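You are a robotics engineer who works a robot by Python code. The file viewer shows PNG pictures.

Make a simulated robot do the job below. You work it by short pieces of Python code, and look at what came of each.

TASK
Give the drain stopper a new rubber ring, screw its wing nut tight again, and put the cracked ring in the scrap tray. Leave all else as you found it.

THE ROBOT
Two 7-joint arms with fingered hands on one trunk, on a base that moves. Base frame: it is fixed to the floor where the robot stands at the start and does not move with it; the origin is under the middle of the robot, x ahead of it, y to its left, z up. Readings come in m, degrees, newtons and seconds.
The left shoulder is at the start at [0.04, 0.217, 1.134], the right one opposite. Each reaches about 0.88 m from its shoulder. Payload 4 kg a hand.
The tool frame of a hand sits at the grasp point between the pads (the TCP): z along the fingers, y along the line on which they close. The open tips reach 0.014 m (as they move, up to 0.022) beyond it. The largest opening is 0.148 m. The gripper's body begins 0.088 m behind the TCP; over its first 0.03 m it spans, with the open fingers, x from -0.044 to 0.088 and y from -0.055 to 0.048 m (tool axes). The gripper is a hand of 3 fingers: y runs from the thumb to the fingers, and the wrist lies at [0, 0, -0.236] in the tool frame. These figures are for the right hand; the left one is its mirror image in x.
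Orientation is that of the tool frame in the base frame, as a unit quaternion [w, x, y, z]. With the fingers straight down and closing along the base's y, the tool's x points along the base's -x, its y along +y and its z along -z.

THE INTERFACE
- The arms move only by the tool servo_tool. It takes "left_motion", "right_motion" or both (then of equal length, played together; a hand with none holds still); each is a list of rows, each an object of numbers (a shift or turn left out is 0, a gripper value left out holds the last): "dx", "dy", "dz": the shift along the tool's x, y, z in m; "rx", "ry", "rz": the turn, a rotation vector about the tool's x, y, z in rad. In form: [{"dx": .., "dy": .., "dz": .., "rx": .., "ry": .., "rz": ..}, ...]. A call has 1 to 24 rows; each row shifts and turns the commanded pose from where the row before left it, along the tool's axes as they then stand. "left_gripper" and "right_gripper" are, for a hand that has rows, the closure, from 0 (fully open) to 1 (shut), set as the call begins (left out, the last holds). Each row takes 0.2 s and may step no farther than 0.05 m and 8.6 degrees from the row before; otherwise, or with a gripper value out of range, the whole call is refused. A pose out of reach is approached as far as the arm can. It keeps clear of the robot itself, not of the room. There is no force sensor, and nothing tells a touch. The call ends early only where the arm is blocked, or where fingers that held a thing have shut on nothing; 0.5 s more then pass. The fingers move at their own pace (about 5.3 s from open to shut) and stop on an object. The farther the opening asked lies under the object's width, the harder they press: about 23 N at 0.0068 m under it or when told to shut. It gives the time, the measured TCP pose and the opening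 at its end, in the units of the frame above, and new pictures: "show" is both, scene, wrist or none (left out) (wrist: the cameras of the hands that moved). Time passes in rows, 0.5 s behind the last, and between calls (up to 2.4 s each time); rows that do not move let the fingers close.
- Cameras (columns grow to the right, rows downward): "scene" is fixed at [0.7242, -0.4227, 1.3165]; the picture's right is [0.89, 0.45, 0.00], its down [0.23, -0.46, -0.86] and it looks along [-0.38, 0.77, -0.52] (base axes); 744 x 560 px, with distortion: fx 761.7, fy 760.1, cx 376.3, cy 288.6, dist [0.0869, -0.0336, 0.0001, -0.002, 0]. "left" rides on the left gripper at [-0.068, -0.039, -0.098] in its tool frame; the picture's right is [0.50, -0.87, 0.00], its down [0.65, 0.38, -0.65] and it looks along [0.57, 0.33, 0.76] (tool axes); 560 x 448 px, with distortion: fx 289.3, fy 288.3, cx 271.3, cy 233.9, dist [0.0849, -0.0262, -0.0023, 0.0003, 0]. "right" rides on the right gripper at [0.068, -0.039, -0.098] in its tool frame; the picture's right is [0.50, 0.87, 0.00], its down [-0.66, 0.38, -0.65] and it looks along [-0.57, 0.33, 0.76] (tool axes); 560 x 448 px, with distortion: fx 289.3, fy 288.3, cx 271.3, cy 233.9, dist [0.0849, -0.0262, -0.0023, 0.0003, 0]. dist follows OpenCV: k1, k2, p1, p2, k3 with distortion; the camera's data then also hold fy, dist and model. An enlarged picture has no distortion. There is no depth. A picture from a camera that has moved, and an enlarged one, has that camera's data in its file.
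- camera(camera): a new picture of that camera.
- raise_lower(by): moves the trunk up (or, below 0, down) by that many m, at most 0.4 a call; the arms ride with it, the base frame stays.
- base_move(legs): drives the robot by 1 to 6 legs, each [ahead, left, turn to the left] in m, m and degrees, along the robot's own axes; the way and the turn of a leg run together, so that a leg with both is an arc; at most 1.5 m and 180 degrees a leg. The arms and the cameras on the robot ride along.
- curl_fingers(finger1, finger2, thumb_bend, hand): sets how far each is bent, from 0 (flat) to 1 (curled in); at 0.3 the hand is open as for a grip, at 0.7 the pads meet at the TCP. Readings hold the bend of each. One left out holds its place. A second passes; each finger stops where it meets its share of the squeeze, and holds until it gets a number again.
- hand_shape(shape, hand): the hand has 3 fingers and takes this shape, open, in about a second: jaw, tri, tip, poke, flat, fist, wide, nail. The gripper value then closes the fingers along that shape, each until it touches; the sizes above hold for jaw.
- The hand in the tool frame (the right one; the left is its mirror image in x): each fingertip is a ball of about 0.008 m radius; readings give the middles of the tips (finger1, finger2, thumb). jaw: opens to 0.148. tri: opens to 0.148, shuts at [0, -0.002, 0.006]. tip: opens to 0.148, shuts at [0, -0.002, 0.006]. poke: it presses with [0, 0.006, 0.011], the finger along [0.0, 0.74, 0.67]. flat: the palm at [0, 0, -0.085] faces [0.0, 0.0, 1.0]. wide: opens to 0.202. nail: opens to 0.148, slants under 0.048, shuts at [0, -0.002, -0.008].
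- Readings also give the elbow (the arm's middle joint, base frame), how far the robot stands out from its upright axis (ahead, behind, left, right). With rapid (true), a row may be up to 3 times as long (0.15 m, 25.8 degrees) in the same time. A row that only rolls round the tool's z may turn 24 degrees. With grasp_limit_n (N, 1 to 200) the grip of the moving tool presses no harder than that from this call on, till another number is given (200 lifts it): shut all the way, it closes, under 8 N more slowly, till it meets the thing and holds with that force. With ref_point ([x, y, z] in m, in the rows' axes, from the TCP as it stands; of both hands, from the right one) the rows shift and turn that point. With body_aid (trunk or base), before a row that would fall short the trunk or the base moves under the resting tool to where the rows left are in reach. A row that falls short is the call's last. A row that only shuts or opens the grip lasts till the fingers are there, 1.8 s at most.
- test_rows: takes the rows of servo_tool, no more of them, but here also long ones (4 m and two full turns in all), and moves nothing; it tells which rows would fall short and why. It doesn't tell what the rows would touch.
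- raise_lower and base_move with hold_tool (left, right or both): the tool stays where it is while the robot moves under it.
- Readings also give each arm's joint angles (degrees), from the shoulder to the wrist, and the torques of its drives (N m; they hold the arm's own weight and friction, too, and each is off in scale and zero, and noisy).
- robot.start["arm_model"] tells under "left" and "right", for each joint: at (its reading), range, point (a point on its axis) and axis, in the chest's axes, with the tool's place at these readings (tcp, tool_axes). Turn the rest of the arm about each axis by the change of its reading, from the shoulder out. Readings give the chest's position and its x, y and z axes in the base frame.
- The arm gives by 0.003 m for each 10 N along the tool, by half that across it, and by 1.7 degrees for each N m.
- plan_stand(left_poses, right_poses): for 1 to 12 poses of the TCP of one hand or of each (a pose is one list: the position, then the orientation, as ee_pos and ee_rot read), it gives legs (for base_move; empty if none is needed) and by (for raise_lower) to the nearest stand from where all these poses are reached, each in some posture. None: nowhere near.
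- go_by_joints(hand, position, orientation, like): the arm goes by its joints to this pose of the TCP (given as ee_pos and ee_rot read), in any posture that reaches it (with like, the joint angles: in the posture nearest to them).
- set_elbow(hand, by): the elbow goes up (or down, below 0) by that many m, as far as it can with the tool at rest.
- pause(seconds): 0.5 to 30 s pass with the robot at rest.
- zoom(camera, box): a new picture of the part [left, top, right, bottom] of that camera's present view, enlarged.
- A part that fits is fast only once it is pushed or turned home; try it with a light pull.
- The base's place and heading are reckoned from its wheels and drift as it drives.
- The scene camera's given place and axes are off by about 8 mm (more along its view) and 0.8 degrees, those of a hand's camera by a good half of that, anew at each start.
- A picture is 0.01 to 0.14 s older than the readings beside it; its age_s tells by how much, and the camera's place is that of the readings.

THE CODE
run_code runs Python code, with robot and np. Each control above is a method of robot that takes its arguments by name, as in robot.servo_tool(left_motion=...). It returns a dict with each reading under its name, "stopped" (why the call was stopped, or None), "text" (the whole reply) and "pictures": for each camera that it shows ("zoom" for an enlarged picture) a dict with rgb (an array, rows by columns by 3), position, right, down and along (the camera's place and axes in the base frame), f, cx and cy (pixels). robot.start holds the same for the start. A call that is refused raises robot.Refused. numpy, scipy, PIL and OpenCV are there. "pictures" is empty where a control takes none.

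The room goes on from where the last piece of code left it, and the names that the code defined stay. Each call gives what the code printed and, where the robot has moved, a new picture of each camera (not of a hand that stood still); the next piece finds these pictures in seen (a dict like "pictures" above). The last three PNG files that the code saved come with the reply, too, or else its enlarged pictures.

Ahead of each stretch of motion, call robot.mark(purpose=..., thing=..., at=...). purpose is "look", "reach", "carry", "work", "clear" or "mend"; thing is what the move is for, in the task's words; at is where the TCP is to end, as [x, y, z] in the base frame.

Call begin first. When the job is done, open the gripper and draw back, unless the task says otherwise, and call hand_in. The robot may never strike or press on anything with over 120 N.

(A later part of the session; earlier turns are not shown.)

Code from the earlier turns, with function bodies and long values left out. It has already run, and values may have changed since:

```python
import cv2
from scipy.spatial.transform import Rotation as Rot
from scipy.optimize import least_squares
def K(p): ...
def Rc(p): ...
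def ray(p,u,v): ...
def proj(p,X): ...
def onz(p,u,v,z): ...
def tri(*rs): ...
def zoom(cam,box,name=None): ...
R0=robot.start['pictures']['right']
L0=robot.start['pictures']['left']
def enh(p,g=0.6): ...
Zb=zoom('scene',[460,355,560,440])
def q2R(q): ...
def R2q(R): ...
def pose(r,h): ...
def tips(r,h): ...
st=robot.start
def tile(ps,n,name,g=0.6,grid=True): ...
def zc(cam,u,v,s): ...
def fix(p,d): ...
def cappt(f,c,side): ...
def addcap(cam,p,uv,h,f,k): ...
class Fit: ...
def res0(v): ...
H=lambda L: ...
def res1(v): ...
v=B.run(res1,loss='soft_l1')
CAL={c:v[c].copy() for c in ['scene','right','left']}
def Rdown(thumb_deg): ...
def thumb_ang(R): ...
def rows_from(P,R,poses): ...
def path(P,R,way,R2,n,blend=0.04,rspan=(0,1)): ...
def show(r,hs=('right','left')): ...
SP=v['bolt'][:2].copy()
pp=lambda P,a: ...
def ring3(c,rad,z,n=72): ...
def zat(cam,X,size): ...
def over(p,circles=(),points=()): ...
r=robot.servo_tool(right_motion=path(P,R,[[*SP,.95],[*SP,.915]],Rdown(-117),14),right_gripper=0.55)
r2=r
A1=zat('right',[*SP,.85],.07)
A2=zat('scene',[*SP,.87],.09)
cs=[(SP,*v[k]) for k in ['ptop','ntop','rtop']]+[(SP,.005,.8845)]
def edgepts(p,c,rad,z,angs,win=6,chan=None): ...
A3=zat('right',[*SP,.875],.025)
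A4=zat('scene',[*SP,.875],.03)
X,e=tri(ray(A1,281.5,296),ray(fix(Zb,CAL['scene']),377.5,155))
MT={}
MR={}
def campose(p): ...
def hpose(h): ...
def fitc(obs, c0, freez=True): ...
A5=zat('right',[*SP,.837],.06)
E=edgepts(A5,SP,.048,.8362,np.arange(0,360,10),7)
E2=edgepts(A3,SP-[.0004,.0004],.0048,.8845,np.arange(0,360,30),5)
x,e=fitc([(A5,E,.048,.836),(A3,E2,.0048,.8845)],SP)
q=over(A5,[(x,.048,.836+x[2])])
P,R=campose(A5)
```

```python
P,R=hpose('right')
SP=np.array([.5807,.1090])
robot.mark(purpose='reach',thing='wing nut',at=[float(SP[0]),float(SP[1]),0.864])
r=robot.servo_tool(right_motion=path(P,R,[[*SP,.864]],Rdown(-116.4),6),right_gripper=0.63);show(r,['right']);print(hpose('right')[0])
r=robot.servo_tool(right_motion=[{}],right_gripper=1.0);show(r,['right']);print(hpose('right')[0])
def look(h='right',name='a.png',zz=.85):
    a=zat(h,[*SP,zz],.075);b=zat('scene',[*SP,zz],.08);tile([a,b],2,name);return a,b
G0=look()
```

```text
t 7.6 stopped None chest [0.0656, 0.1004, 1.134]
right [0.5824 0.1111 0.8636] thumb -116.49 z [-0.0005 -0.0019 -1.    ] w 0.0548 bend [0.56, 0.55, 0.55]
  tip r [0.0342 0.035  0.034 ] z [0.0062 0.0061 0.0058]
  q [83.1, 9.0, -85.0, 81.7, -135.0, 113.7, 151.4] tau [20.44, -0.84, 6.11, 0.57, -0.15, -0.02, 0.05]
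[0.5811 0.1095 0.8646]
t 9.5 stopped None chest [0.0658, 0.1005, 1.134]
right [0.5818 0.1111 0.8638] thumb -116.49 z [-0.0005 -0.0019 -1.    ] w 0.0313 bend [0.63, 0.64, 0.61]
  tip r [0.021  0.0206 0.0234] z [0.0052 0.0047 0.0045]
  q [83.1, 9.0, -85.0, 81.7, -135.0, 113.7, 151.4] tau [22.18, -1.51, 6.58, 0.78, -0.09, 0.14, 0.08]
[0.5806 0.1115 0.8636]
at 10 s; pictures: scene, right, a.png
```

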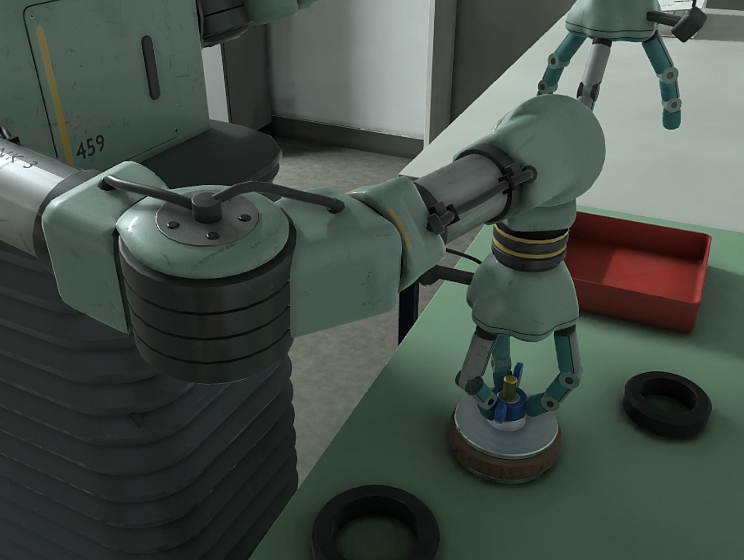

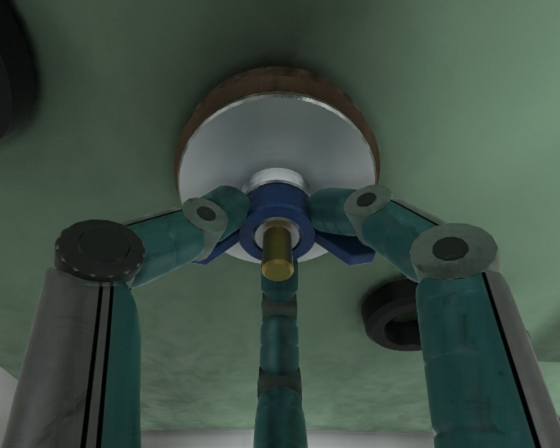

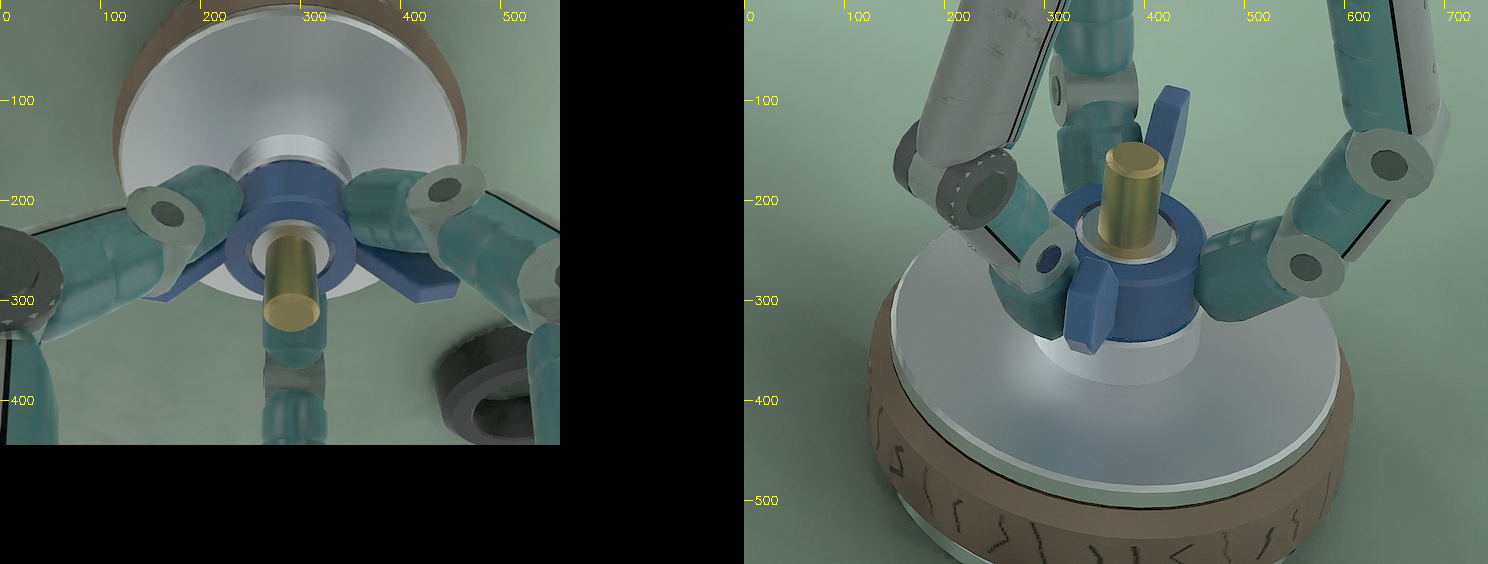

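```python
def pin_scene(c0):
    p=zat('scene',[*c0[:2],.87],.03)
    c=np.array(c0[:2])
    for win in (8,4):
        Q=edgepts(p,c,.0047,.8845,np.arange(0,360,15),win);x,e=fitc([(p,Q,.0047,.8845)],c,False);c=x[:2]
    return c,e,p
def stop_hand(h,c0,angs=np.arange(0,360,6),plate=(.048,.836)):
    p=zat(h,[*c0[:2],.845],.075);c=np.r_[c0[:2],0]
    for win in (8,4,3):
        E=edgepts(p,c,plate[0],plate[1]+c[2],angs,win)
        c,e=fitc([(p,E,*plate)],c)
    P,R=campose(p);q=over(p,[(c,plate[0],plate[1]+c[2]),(c,.0047,.8845+c[2])])
    return np.r_[c[:2],plate[1]+c[2]]-P,e,q
c,e,p=pin_scene(SP);print(c,e)
d,e,q=stop_hand('right',SP+[0,.002],np.arange(80,290,5));print(d,e)
tile([q,over(p,[(c,.0047,.8845),(c,*v['ptop']),(c,*v['ntop'])])],2,'a.png')
```

```text
[0.5808 0.1093] 0.1323430261771213
[-0.0007 -0.0004 -0.0282] 0.07569105215099112
at 10 s; pictures: a.png
```

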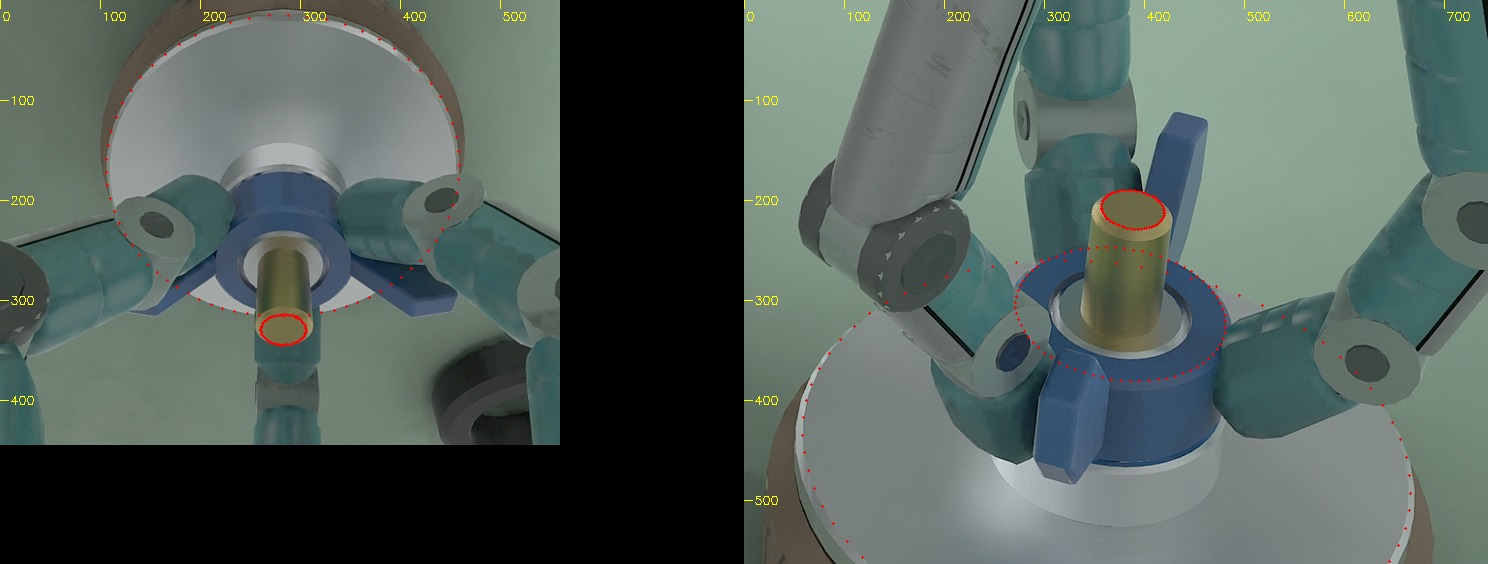

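```python
def cracks():
    return fix(zoom('scene',[440,400,570,500]),CAL['scene'])
def unwrap(p,c,rad=.052,z0=.812,z1=.826,a0=-160,a1=10):
    A,Z=np.meshgrid(np.radians(np.arange(a0,a1,.2)),np.linspace(z1,z0,60))
    X=np.c_[c[0]+rad*np.cos(A).ravel(),c[1]+rad*np.sin(A).ravel(),Z.ravel()];U=proj(p,X).astype(np.float32)
    return cv2.remap(p['rgb'],U[:,0].reshape(A.shape),U[:,1].reshape(A.shape),cv2.INTER_LINEAR)
C0=cracks()
robot.mark(purpose='work',thing='wing nut',at=[float(SP[0]),float(SP[1]),0.862])
P,R=hpose('right');o=R.T@np.array([-.0007,-.0004,0])
rows=[{'dz':.0025,'dx':float(o[0]),'dy':float(o[1])},{'dz':.0025}]+[{'rz':-np.radians(a)} for a in (4,8,8)]
r=robot.servo_tool(right_motion=rows);show(r,['right'])
c,e,p=pin_scene(SP);print(c,e)
C1=cracks();tile([C0,C1],2,'a.png')
```

```text
t 11.1 stopped None chest [0.0639, 0.1006, 1.1336]
right [0.5791 0.1109 0.8626] thumb -97.11 z [-0.0021 -0.0019 -1.    ] w 0.0314 bend [0.65, 0.63, 0.61]
  tip r [0.0193 0.0225 0.0234] z [0.0045 0.0046 0.0045]
  q [84.6, 9.3, -87.7, 82.0, -131.4, 110.3, 134.1] tau [17.95, -0.79, 4.18, 0.86, -0.12, -0.15, -0.15]
[0.582 0.108] 0.12874113729316722
at 11 s; pictures: scene, right, a.png
```

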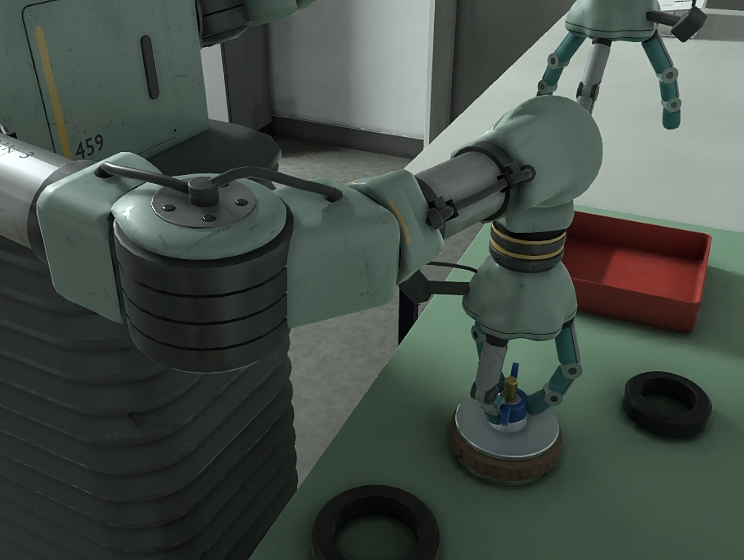

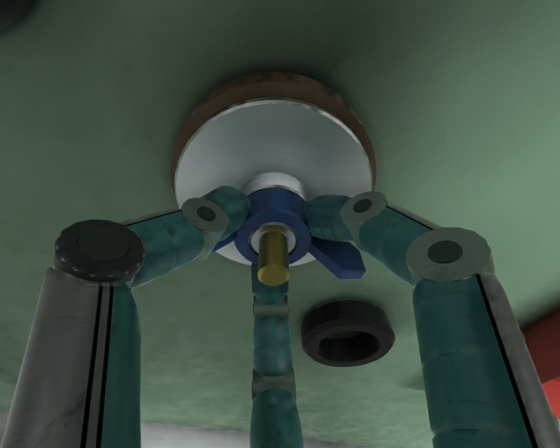

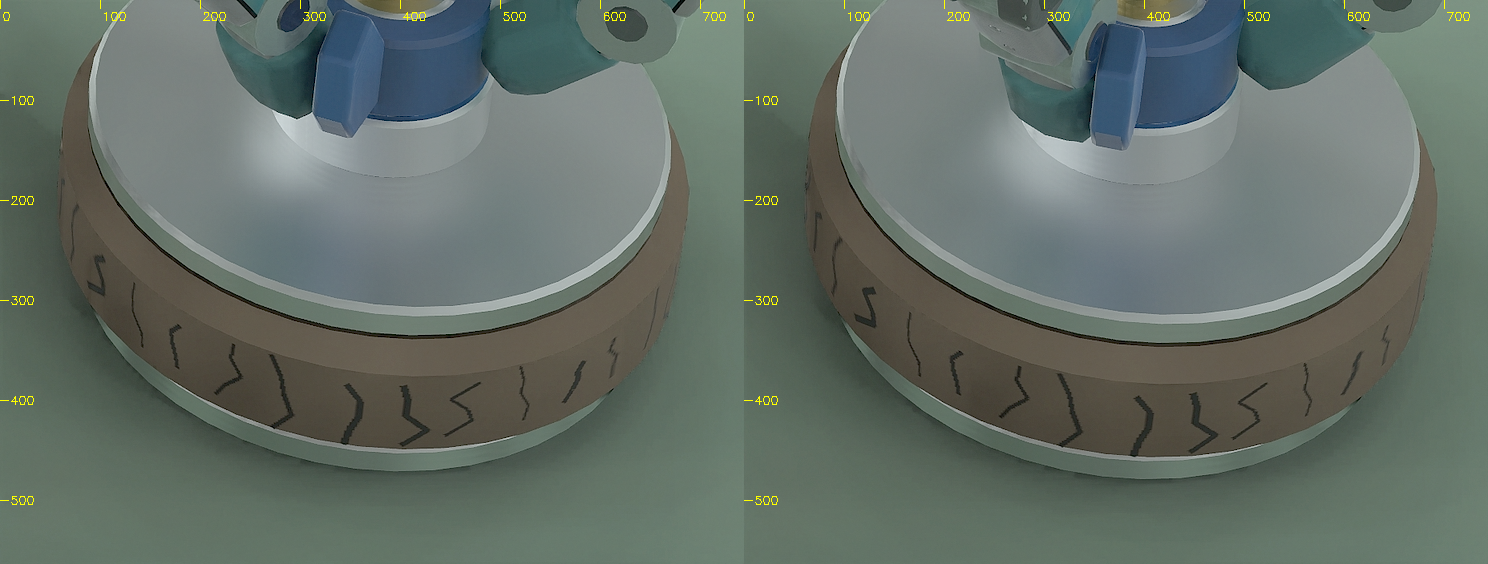

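```python
def ang(X,c): return np.degrees(np.arctan2(X[1]-c[1],X[0]-c[0]))
c0_=np.array([.5808,.1093])
a0=onz(C0,337,130,.862);a1=onz(C1,1108-744,143,.862);print(a0,ang(a0,c0_),a1,ang(a1,c))
U0=unwrap(C0,c0_);U1=unwrap(C1,c)
def shift(U0,U1,m=300):
    f=lambda U:(lambda g:g-cv2.GaussianBlur(g,(0,0),8))(U[8:52].astype(np.float32).mean(2))
    a,b=f(U0),f(U1);res=cv2.matchTemplate(b,a[:,m:-m],cv2.TM_CCOEFF_NORMED)[0];i=np.argmax(res);return (i-m)*.2,res[i]
print(shift(U0,U1))
print(r['right_fingertips'])
d,e,q=stop_hand('right',c,np.arange(100,300,5));print(d,e)
G1=look()
```

```text
[0.5843 0.0724 0.862 ] -84.6404781427414 [0.589  0.0714 0.862 ] -79.06622157722876
(np.float64(7.2), np.float32(0.9767066))
[[0.0154, 0.0117, 0.0045], [-0.0211, 0.0078, 0.0046], [0.0004, -0.0234, 0.0045]]
[ 0.0019 -0.0013 -0.0275] 0.057394648549605194
at 11 s; pictures: a.png
```

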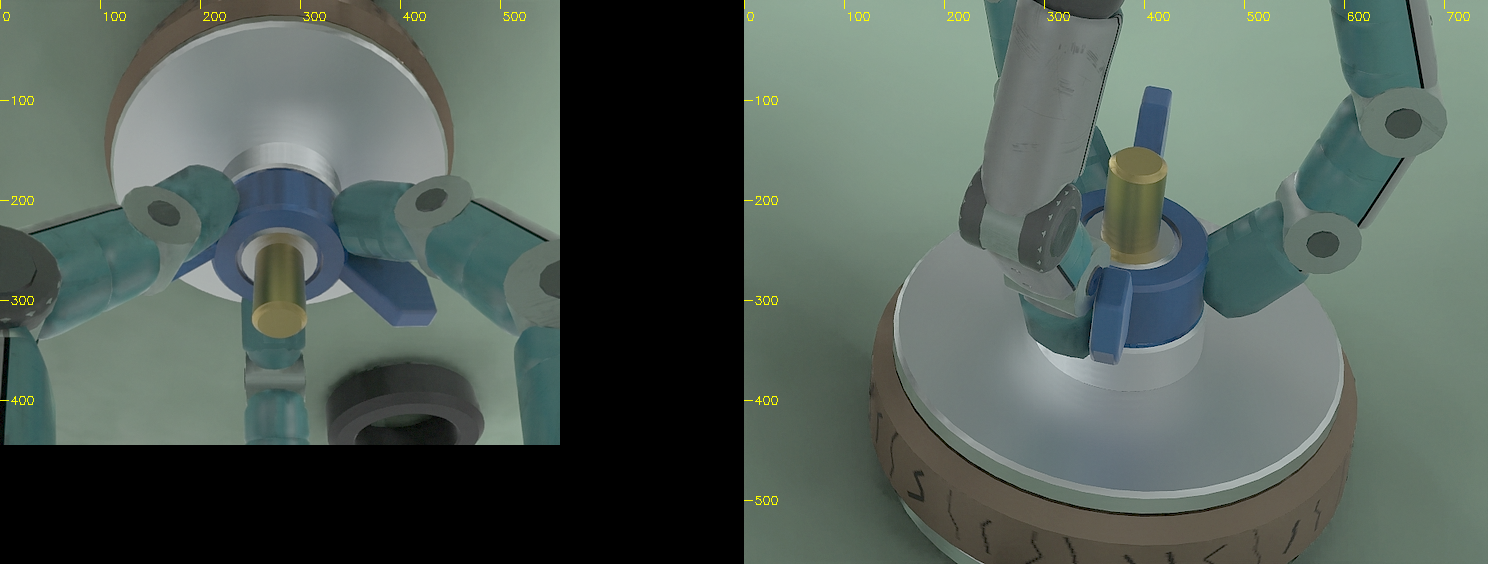

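```python
def status(C_ref=U0):
    global c
    c,e,p=pin_scene(c);C=cracks();print('centre',c,e,'ring turned',shift(C_ref,unwrap(C,c)));print(r['right_fingertips'])
    a=zat('right',[*c,.85],.075);b=zat('scene',[*c,.86],.065);tile([a,b],2,'a.png');return a,b,C
rows=[{'dz':.0025},{'dz':.0025}]+[{'rz':-np.radians(a)} for a in (4,6,6)]
r=robot.servo_tool(right_motion=rows);show(r,['right'])
G2=status()
```

```text
t 12.8 stopped None chest [0.0645, 0.1016, 1.1345]
right [0.5805 0.1119 0.8616] thumb -81.28 z [ 0.0058  0.0025 -1.    ] w 0.0326 bend [0.64, 0.63, 0.61]
  tip r [0.0196 0.0217 0.0214] z [0.0042 0.0051 0.005 ]
  q [85.8, 9.2, -89.8, 81.8, -128.8, 107.4, 119.7] tau [13.72, -0.85, 1.66, 0.4, -0.15, -0.21, -0.26]
centre [0.5826 0.1077] 0.4053522680429679 ring turned (np.float64(16.8), np.float32(0.21937312))
[[0.0157, 0.0118, 0.0042], [-0.0198, 0.009, 0.0051], [-0.0004, -0.0214, 0.005]]
at 13 s; pictures: scene, right, a.png
```

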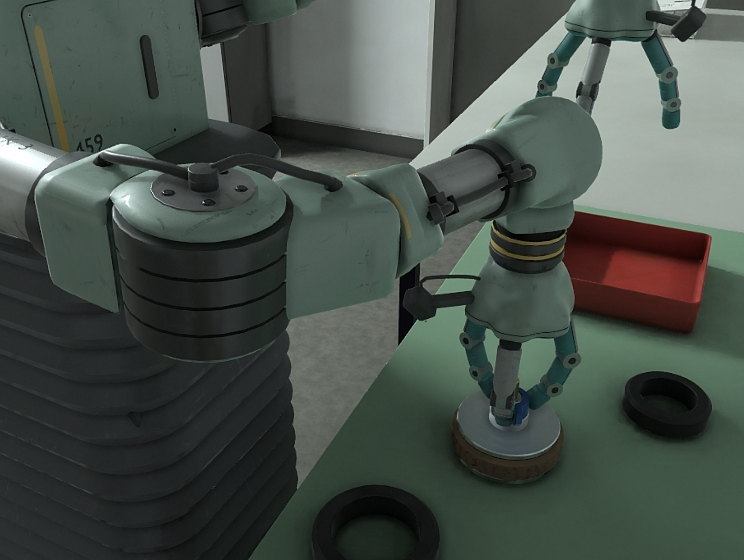

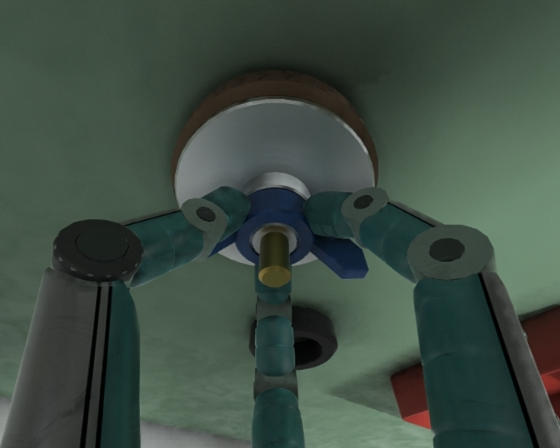

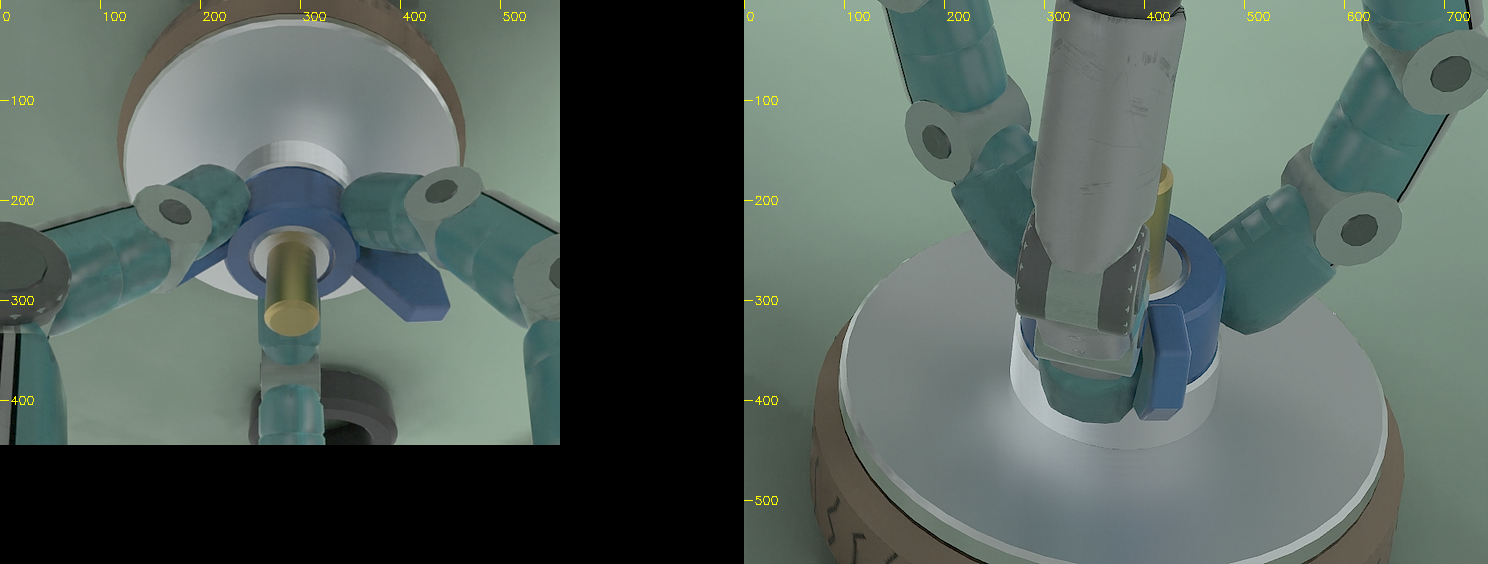

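```python
def plate_scene(c0,p=None,z=.8368):
    if p is None: p=zat('scene',[*c0[:2],.83],.065)
    g=cv2.GaussianBlur(p['rgb'].astype(np.float32),(0,0),1.2)
    G=np.sqrt((cv2.Sobel(g,-1,1,0)**2+cv2.Sobel(g,-1,0,1)**2).sum(2));G=np.minimum(G,60)
    from scipy.ndimage import map_coordinates as mc
    def arc(rad,z,a0,a1): a=np.radians(np.arange(a0,a1,4));return np.c_[rad*np.cos(a),rad*np.sin(a),np.full(len(a),z)]
    M=np.vstack([arc(.0481,.8017,-120,-40)]+([arc(.047,z,0,360),arc(.0479,z-.0053,-140,-20)] if z else []))
    best=np.array(c0[:2],float)
    for span,stp in ((.008,.0005),(.0008,.0001)):
        D=[np.array([x,y]) for x in np.arange(-span,span+1e-9,stp) for y in np.arange(-span,span+1e-9,stp)]
        sc=[mc(G,proj(p,M+np.r_[best+d,0]).T[::-1],order=1).sum() for d in D];best=best+D[int(np.argmax(sc))]
    return best,p
print(plate_scene(c,C0)[0],plate_scene(c,C1)[0])
c,_=plate_scene(c,G2[2]);print(c,shift(U0,unwrap(G2[2],c)))
a1=onz(G2[1],1160-744,414,.862);print(ang(a1,c))
tile([C1,over(G2[2],[(c,*v['ptop'])])],2,'a.png')
```

```text
[0.5806 0.1095] [0.5818 0.1081]
[0.5827 0.1099] (np.float64(24.200000000000003), np.float32(0.9218601))
-62.41058566934838
at 13 s; pictures: a.png
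```

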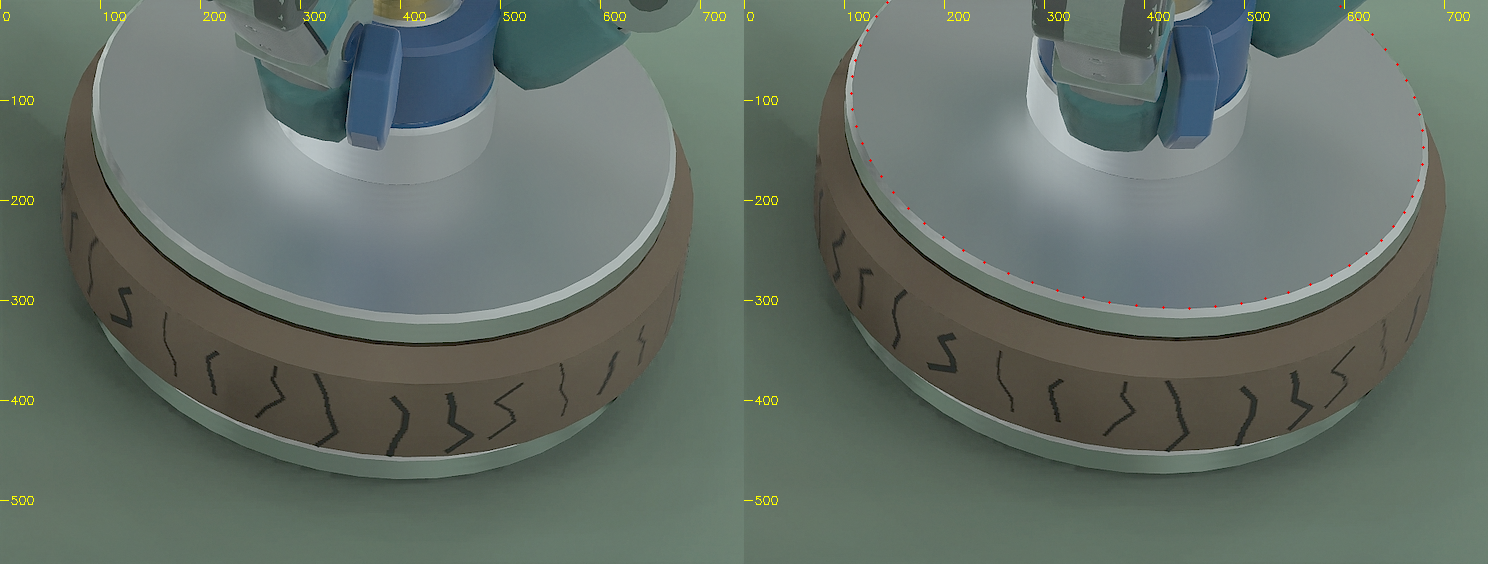

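```python
AL=122;eA=np.array([np.cos(np.radians(AL)),np.sin(np.radians(AL)),0]);RL=Rdown(AL-180)
tipgoal=np.r_[c,.845]+.042*eA
tt=np.array([0,-.109,-.012]);G=tipgoal-RL@tt
P,R=hpose('left')
rows=path(P,R,[G+.022*eA+[0,0,.07],G+.018*eA+[0,0,.022]],RL,15)
print(G);print(robot.test_rows(left_motion=rows+rows_from(G+.018*eA+[0,0,.022],RL,[(G,RL),(G-[0,0,.015],RL)]))['text'])
```

```text
[0.5027 0.2379 0.833 ]
every row is in reach
left fingertips at the last pose, as now bent (base frame): [[0.539, 0.309, 0.813], [0.418, 0.234, 0.813], [0.544, 0.167, 0.813]]
at 13 s; pictures: scene
```

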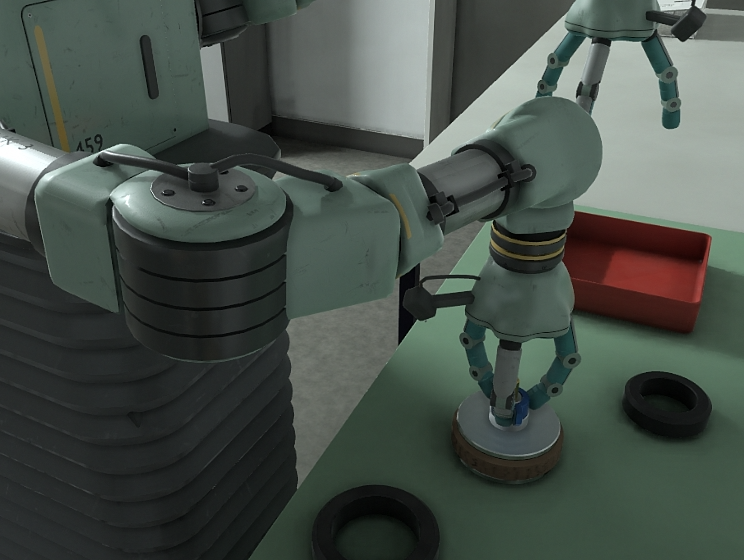

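```python
robot.mark(purpose='reach',thing='drain stopper',at=[float(x) for x in G])
r=robot.hand_shape(shape='wide',hand='left');print(r['left_fingertips'],r['left_bend'])
rows=path(P,R,[G+.04*eA+[0,0,.07],G+.018*eA+[0,0,.018]],RL,15)
r=robot.servo_tool(left_motion=rows);show(r);print(r['left_fingertips']);print(tips(r,'left'))
a=zat('left',[*c,.85],.085);b=zat('scene',np.r_[c,.86]+.04*eA,.1);tile([a,b],2,'a.png')
```

```text
[[-0.0957, 0.0548, -0.0109], [0.095, 0.0553, -0.0111], [-0.0004, -0.1092, -0.0126]] [0.05, 0.05, 0.01]
t 18.1 stopped None chest [0.0634, 0.101, 1.1332]
right [0.5807 0.1115 0.8614] thumb -80.82 z [ 0.0098  0.0028 -0.9999] w 0.0324 bend [0.64, 0.64, 0.61]
  tip r [0.0207 0.0213 0.0221] z [0.0053 0.0047 0.0036]
  q [85.9, 9.3, -89.9, 81.9, -128.7, 107.3, 119.2] tau [13.73, -1.02, 2.07, 0.58, 0.07, 0.0, -0.07]
left [0.4909 0.2528 0.8508] thumb -58.2 z [-0.0008 -0.0044 -1.    ] w 0.2018 bend [0.04, 0.04, 0.0]
  tip r [0.1103 0.1099 0.1086] z [-0.0109 -0.0111 -0.0136]
  q [76.4, 37.7, -80.5, 116.7, -138.8, 117.7, -20.1] tau [16.59, 0.28, 5.8, 1.13, 0.05, 0.1, 0.15]
[[-0.0957, 0.0548, -0.0109], [0.095, 0.0553, -0.0111], [0.0008, -0.1086, -0.0136]]
[[0.5434 0.3498 0.8612]
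 [0.381  0.2498 0.862 ]
 [0.5475 0.1601 0.8648]]
at 18 s; pictures: scene, left, a.png
```

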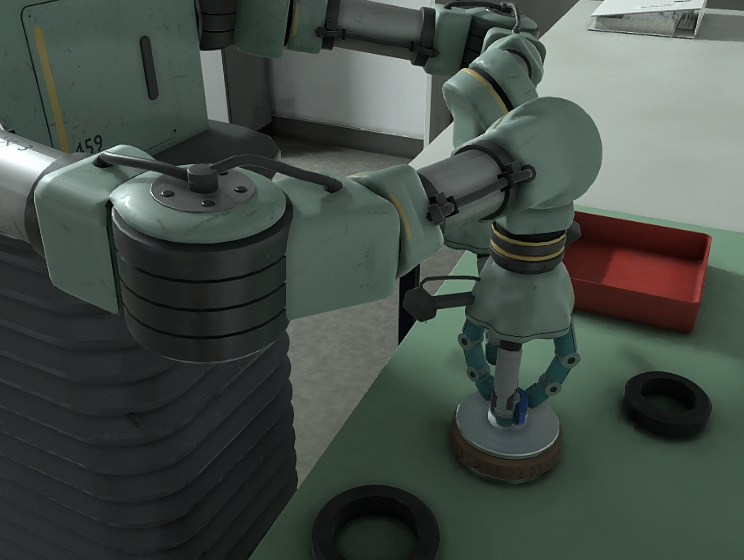

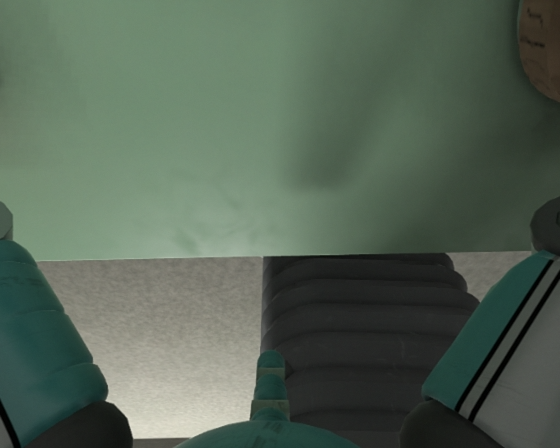

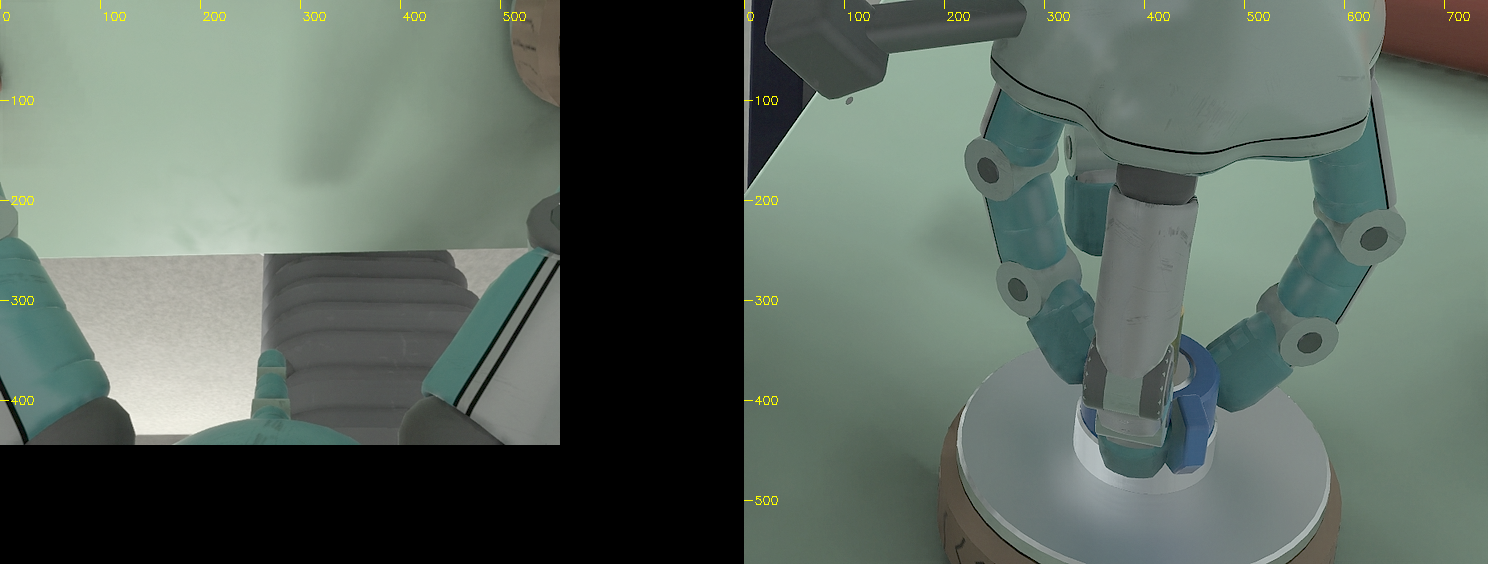

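```python
def rel(h,ds):
    P,R=pose(r,h);return [dict(zip(['dx','dy','dz'],map(float,R.T@np.array(d,float)))) for d in ds]
robot.mark(purpose='work',thing='drain stopper',at=[float(G[0]),float(G[1]),0.825])
r=robot.servo_tool(left_motion=rel('left',[[.006,-.008,-.008],[.006,-.0075,-.008],[0,0,-.005],[0,0,-.005],[0,0,-.005]]));show(r);print(tips(r,'left'))
def status():
    global c
    C=cracks();c,_=plate_scene(c,C);print('centre',c,'ring turned',shift(U0,unwrap(C,c)));print(r['right_fingertips'])
    a=zat('right',[*c,.85],.075);b=zat('scene',[*c,.855],.07);tile([a,b],2,'a.png');return a,b,C
G3=status()
```

```text
t 19.5 stopped None chest [0.0638, 0.1025, 1.1344]
right [0.5817 0.1105 0.8622] thumb -80.6 z [ 0.0078  0.0026 -1.    ] w 0.0324 bend [0.64, 0.63, 0.61]
  tip r [0.019  0.0213 0.0221] z [0.0048 0.0047 0.0036]
  q [85.8, 9.3, -89.9, 81.7, -128.7, 107.2, 119.0] tau [13.77, -2.09, 2.32, 0.28, 0.33, 0.05, 0.0]
left [0.5025 0.237  0.8243] thumb -58.06 z [ 0.0154 -0.0247 -0.9996] w 0.2018 bend [0.04, 0.04, 0.0]
  tip r [0.1103 0.1099 0.1086] z [-0.0109 -0.0111 -0.0136]
  q [73.1, 35.4, -81.0, 113.3, -141.1, 113.6, -19.2] tau [13.34, 0.51, 4.11, 1.52, -0.1, -0.06, 0.17]
[[0.5546 0.3344 0.8336]
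 [0.3925 0.2339 0.8338]
 [0.559  0.1448 0.8411]]
centre [0.5818 0.1098] ring turned (np.float64(29.200000000000003), np.float32(0.84074223))
[[0.0168, 0.0089, 0.0048], [-0.0185, 0.0106, 0.0047], [0.0001, -0.0221, 0.0036]]
at 20 s; pictures: scene, left, a.png
```

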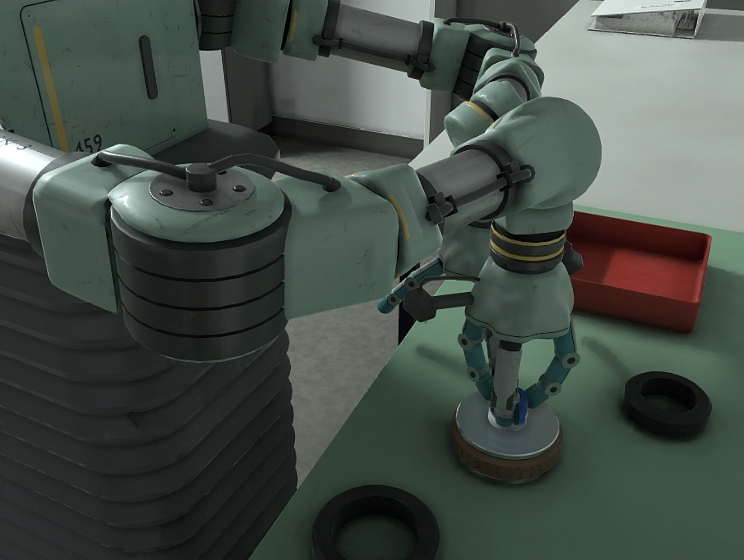

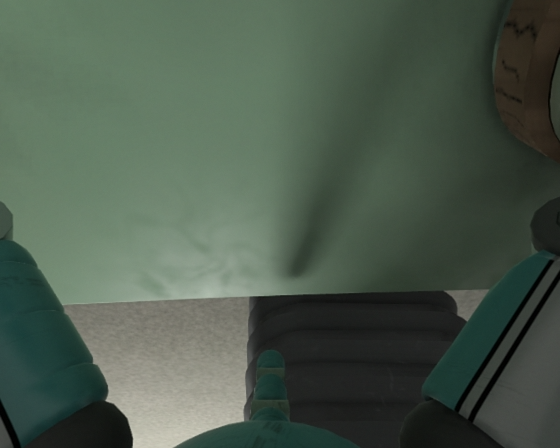

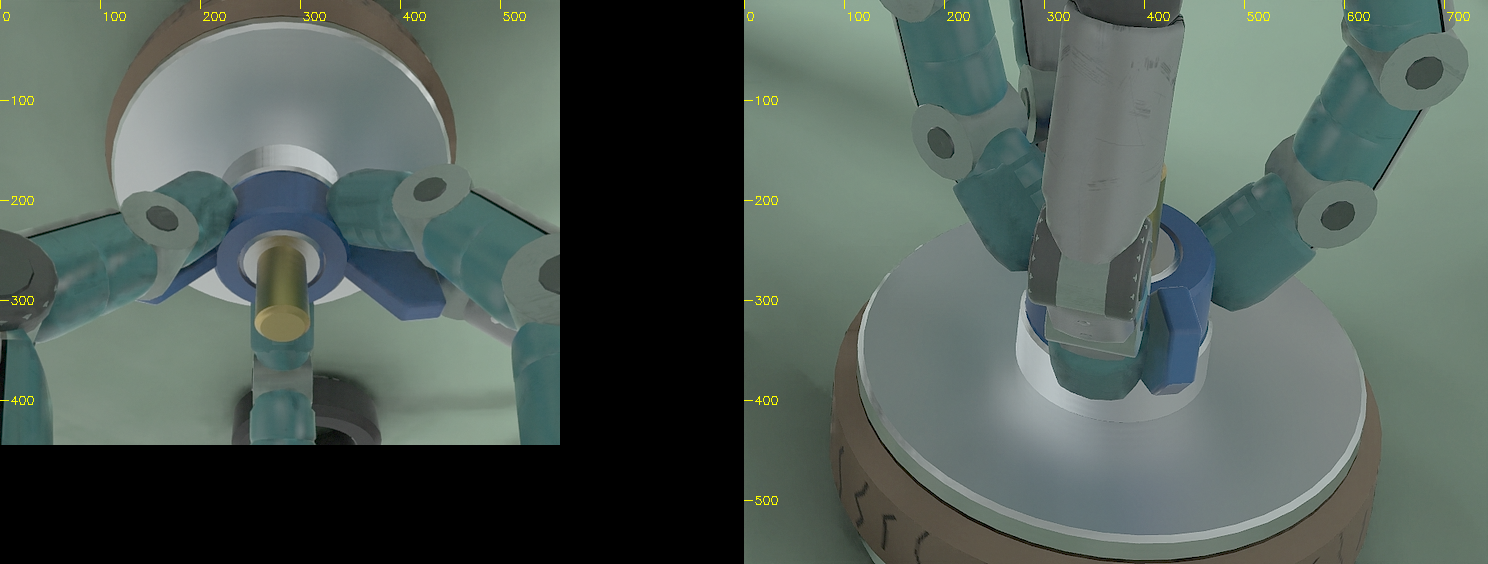

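```python
robot.mark(purpose='work',thing='wing nut',at=[float(c[0]),float(c[1]),0.862])
Lr=rel('left',[[0,0,-.005],[0,0,-.005]])+[{}]*3
Rr=[{},{}]+[{'rz':-np.radians(a)} for a in (8,12,10)]
r=robot.servo_tool(left_motion=Lr,right_motion=Rr);show(r);print(tips(r,'left'))
G4=status()
```

```text
t 21.6 stopped None chest [0.0633, 0.1021, 1.1344]
right [0.5824 0.1108 0.8603] thumb -51.1 z [ 0.0106  0.0059 -0.9999] w 0.0324 bend [0.65, 0.63, 0.61]
  tip r [0.0187 0.023  0.0221] z [0.0047 0.0047 0.0036]
  q [88.2, 9.3, -93.7, 81.5, -123.9, 102.8, 91.5] tau [13.76, -2.97, 2.17, 1.87, 0.92, 0.32, -0.14]
left [0.5055 0.2349 0.8189] thumb -58.44 z [ 0.0405 -0.055  -0.9977] w 0.2019 bend [0.04, 0.04, 0.0]
  tip r [0.1103 0.1099 0.1102] z [-0.0109 -0.0111 -0.0136]
  q [71.6, 36.3, -80.1, 114.0, -141.7, 111.3, -18.9] tau [9.82, 1.84, 0.36, -0.23, -0.03, 1.0, 0.29]
[[0.558  0.3322 0.8266]
 [0.3952 0.2328 0.8257]
 [0.5631 0.1423 0.84  ]]
centre [0.5853 0.11  ] ring turned (np.float64(34.0), np.float32(0.77926403))
[[0.0157, 0.0101, 0.0047], [-0.0215, 0.0083, 0.0047], [0.0001, -0.0221, 0.0036]]
at 22 s; pictures: scene, right, left, a.png
```

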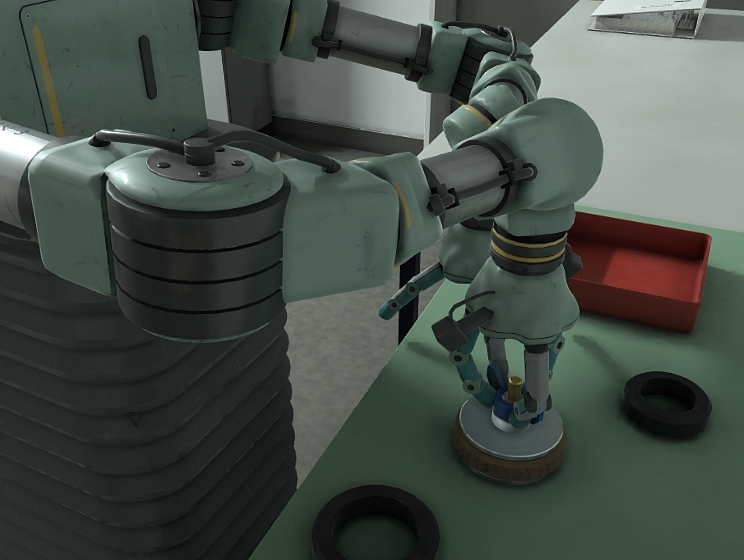

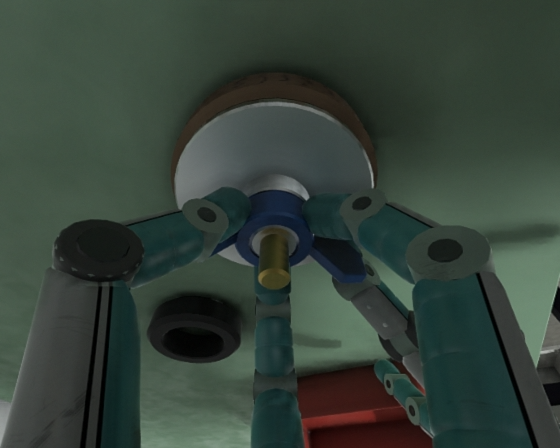

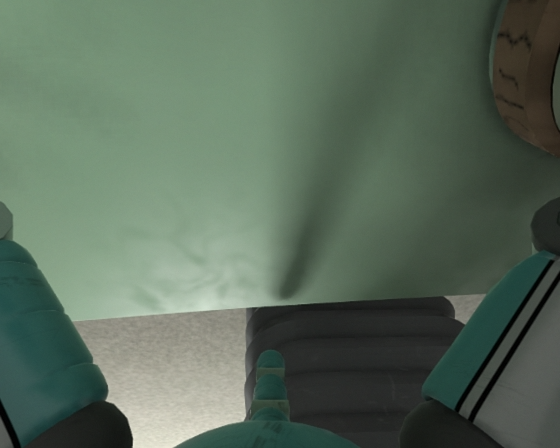

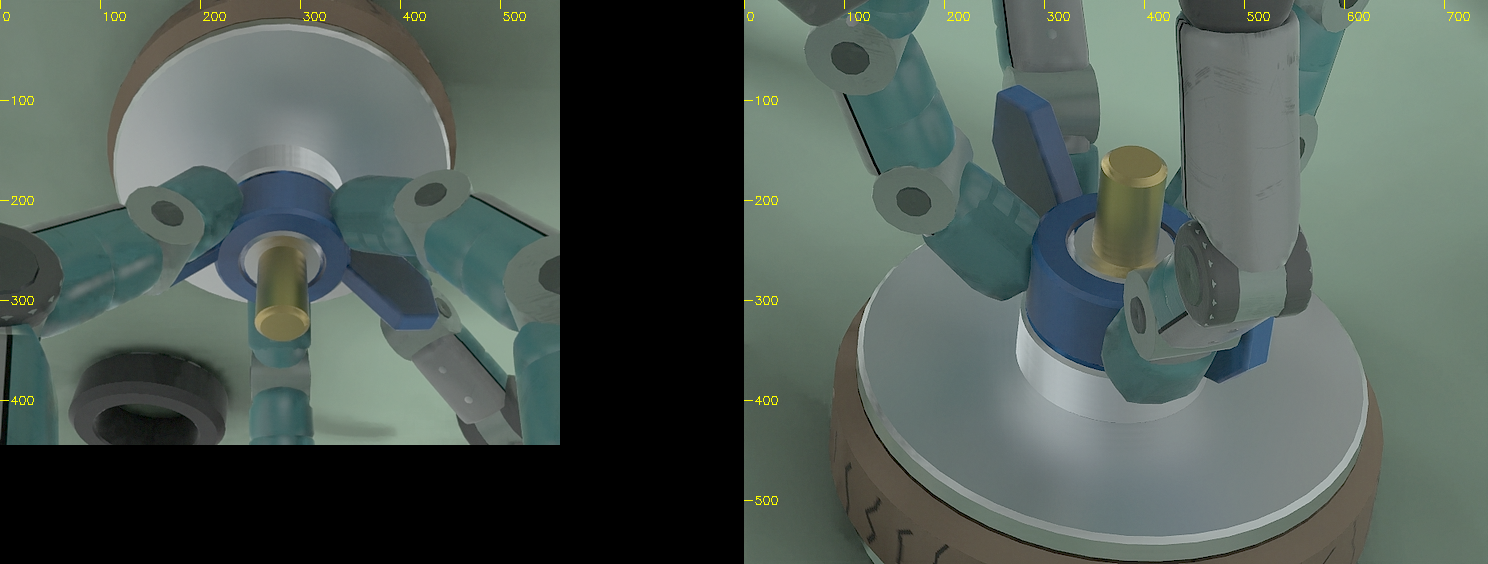

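```python
print('wing',ang(onz(G4[1],268,90,.875),c)-93.7)
r=robot.servo_tool(right_motion=[{'rz':-np.radians(a)} for a in (10,14,10)]);show(r);print(tips(r,'left'))
G5=status()
```

```text
wing 50.83891654466571
t 22.8 stopped None chest [0.0638, 0.1025, 1.1344]
right [0.5824 0.1124 0.8622] thumb -16.84 z [ 0.0148  0.0035 -0.9999] w 0.0323 bend [0.63, 0.65, 0.61]
  tip r [0.0219 0.0199 0.0234] z [0.0047 0.0044 0.0052]
  q [90.8, 8.7, -97.9, 81.3, -119.0, 98.4, 59.3] tau [13.23, -1.76, 1.37, 1.45, 1.25, 1.24, -0.02]
left [0.5058 0.2346 0.819 ] thumb -58.65 z [ 0.0379 -0.0537 -0.9978] w 0.2017 bend [0.04, 0.04, 0.0]
  tip r [0.1103 0.1099 0.1093] z [-0.0109 -0.0111 -0.0139]
  q [71.7, 36.3, -80.2, 114.1, -141.7, 111.3, -19.0] tau [9.59, 1.92, -0.16, -0.83, 0.01, 1.39, 0.32]
[[0.5587 0.3317 0.8267]
 [0.3956 0.2329 0.826 ]
 [0.5623 0.1424 0.84  ]]
centre [0.5848 0.1095] ring turned (np.float64(33.6), np.float32(0.7887204))
[[0.0207, 0.007, 0.0047], [-0.0158, 0.0121, 0.0044], [-0.0003, -0.0234, 0.0052]]
at 23 s; pictures: scene, right, a.png
```

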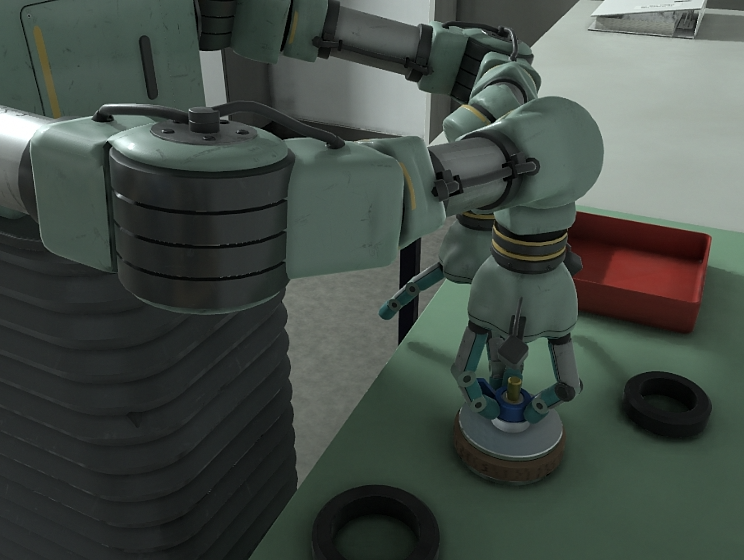

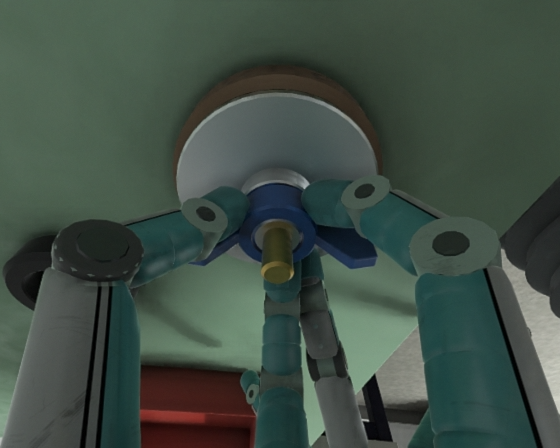

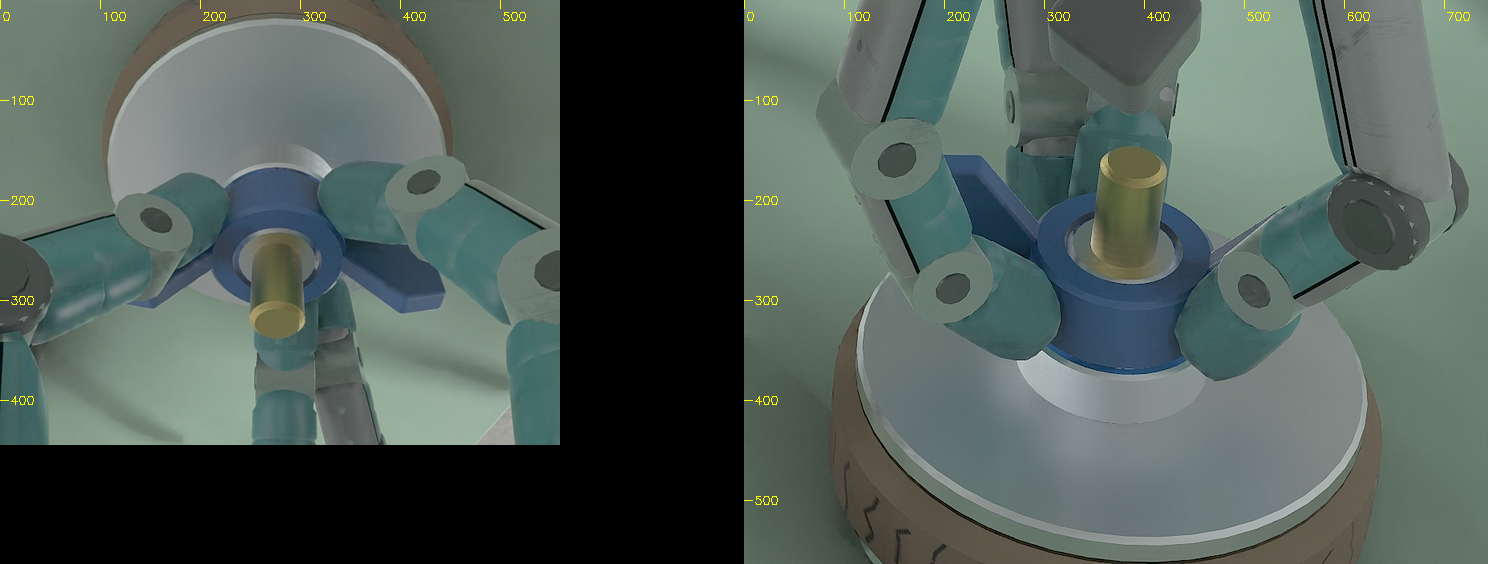

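```python
def nut_rise(p,c,lo=-.002,hi=.02):
    g=cv2.GaussianBlur(p['rgb'].astype(np.float32),(0,0),1.0)
    G=np.minimum(np.sqrt((cv2.Sobel(g,-1,1,0)**2+cv2.Sobel(g,-1,0,1)**2).sum(2)),30)
    from scipy.ndimage import map_coordinates as mc
    def arc(rad,z,a0,a1): a=np.radians(np.arange(a0,a1,3));return np.c_[c[0]+rad*np.cos(a),c[1]+rad*np.sin(a),np.full(len(a),z)]
    M=np.vstack([arc(*v['ntop'],0,360),arc(*v['nside'],-150,0),arc(*v['nbot'],-140,-10)])
    D=np.arange(lo,hi,.00005);return D[np.argmax([mc(G,proj(p,M+[0,0,d]).T[::-1],order=1).sum() for d in D])]
print('rise ref',nut_rise(A4,c0_),nut_rise(G0[1],c0_))
cp,e,p=pin_scene(c);print(cp,e,'rise',nut_rise(p,cp))
robot.mark(purpose='clear',thing='drain stopper',at=[.475,.285,.90])
Lr=rel('left',[[0,0,.014],[-.002,.003,.018],[-.008,.013,.018],[-.010,.016,.016],[-.007,.011,.010]])
Rr=rel('right',[[0,0,0],[.001,0,.003],[.001,0,.003],[0,0,.002],[0,0,0]])
r=robot.servo_tool(left_motion=Lr,right_motion=Rr);show(r)
cp,e,p=pin_scene(c);print(cp,e,'rise',nut_rise(p,cp))
G6=status()
d,e,q=stop_hand('right',c,np.arange(-180,30,5));print(d,e)
```

```text
rise ref 0.0001499999999999965 4.999999999999623e-05
[0.5847 0.1093] 0.09310989740452663 rise 0.00039999999999999584
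t 24.3 stopped None chest [0.0658, 0.1012, 1.133]
right [0.583  0.1106 0.8635] thumb -16.67 z [ 0.0028 -0.0004 -1.    ] w 0.0317 bend [0.63, 0.64, 0.61]
  tip r [0.0224 0.0206 0.0217] z [0.0051 0.0044 0.0048]
  q [91.2, 8.9, -98.0, 81.6, -118.4, 98.9, 59.0] tau [19.73, -0.59, 5.99, 0.12, 0.31, 0.28, 0.07]
left [0.4792 0.2765 0.8903] thumb -57.95 z [ 0.0011 -0.0038 -1.    ] w 0.2006 bend [0.04, 0.04, 0.0]
  tip r [0.1103 0.1099 0.1075] z [-0.0109 -0.0111 -0.0134]
  q [81.1, 42.2, -79.3, 121.2, -134.4, 120.0, -20.9] tau [15.79, 0.71, 5.55, 0.49, 0.07, 0.09, 0.03]
[0.5833 0.1086] 0.1305139883366049 rise 0.00039999999999999584
centre [0.5832 0.1088] ring turned (np.float64(32.6), np.float32(0.8110796))
[[0.0204, 0.0093, 0.0051], [-0.0171, 0.0114, 0.0044], [-0.0005, -0.0217, 0.0048]]
[ 0.0005 -0.0008 -0.0284] 0.11780542005332406
at 24 s; pictures: scene, left, a.png
```

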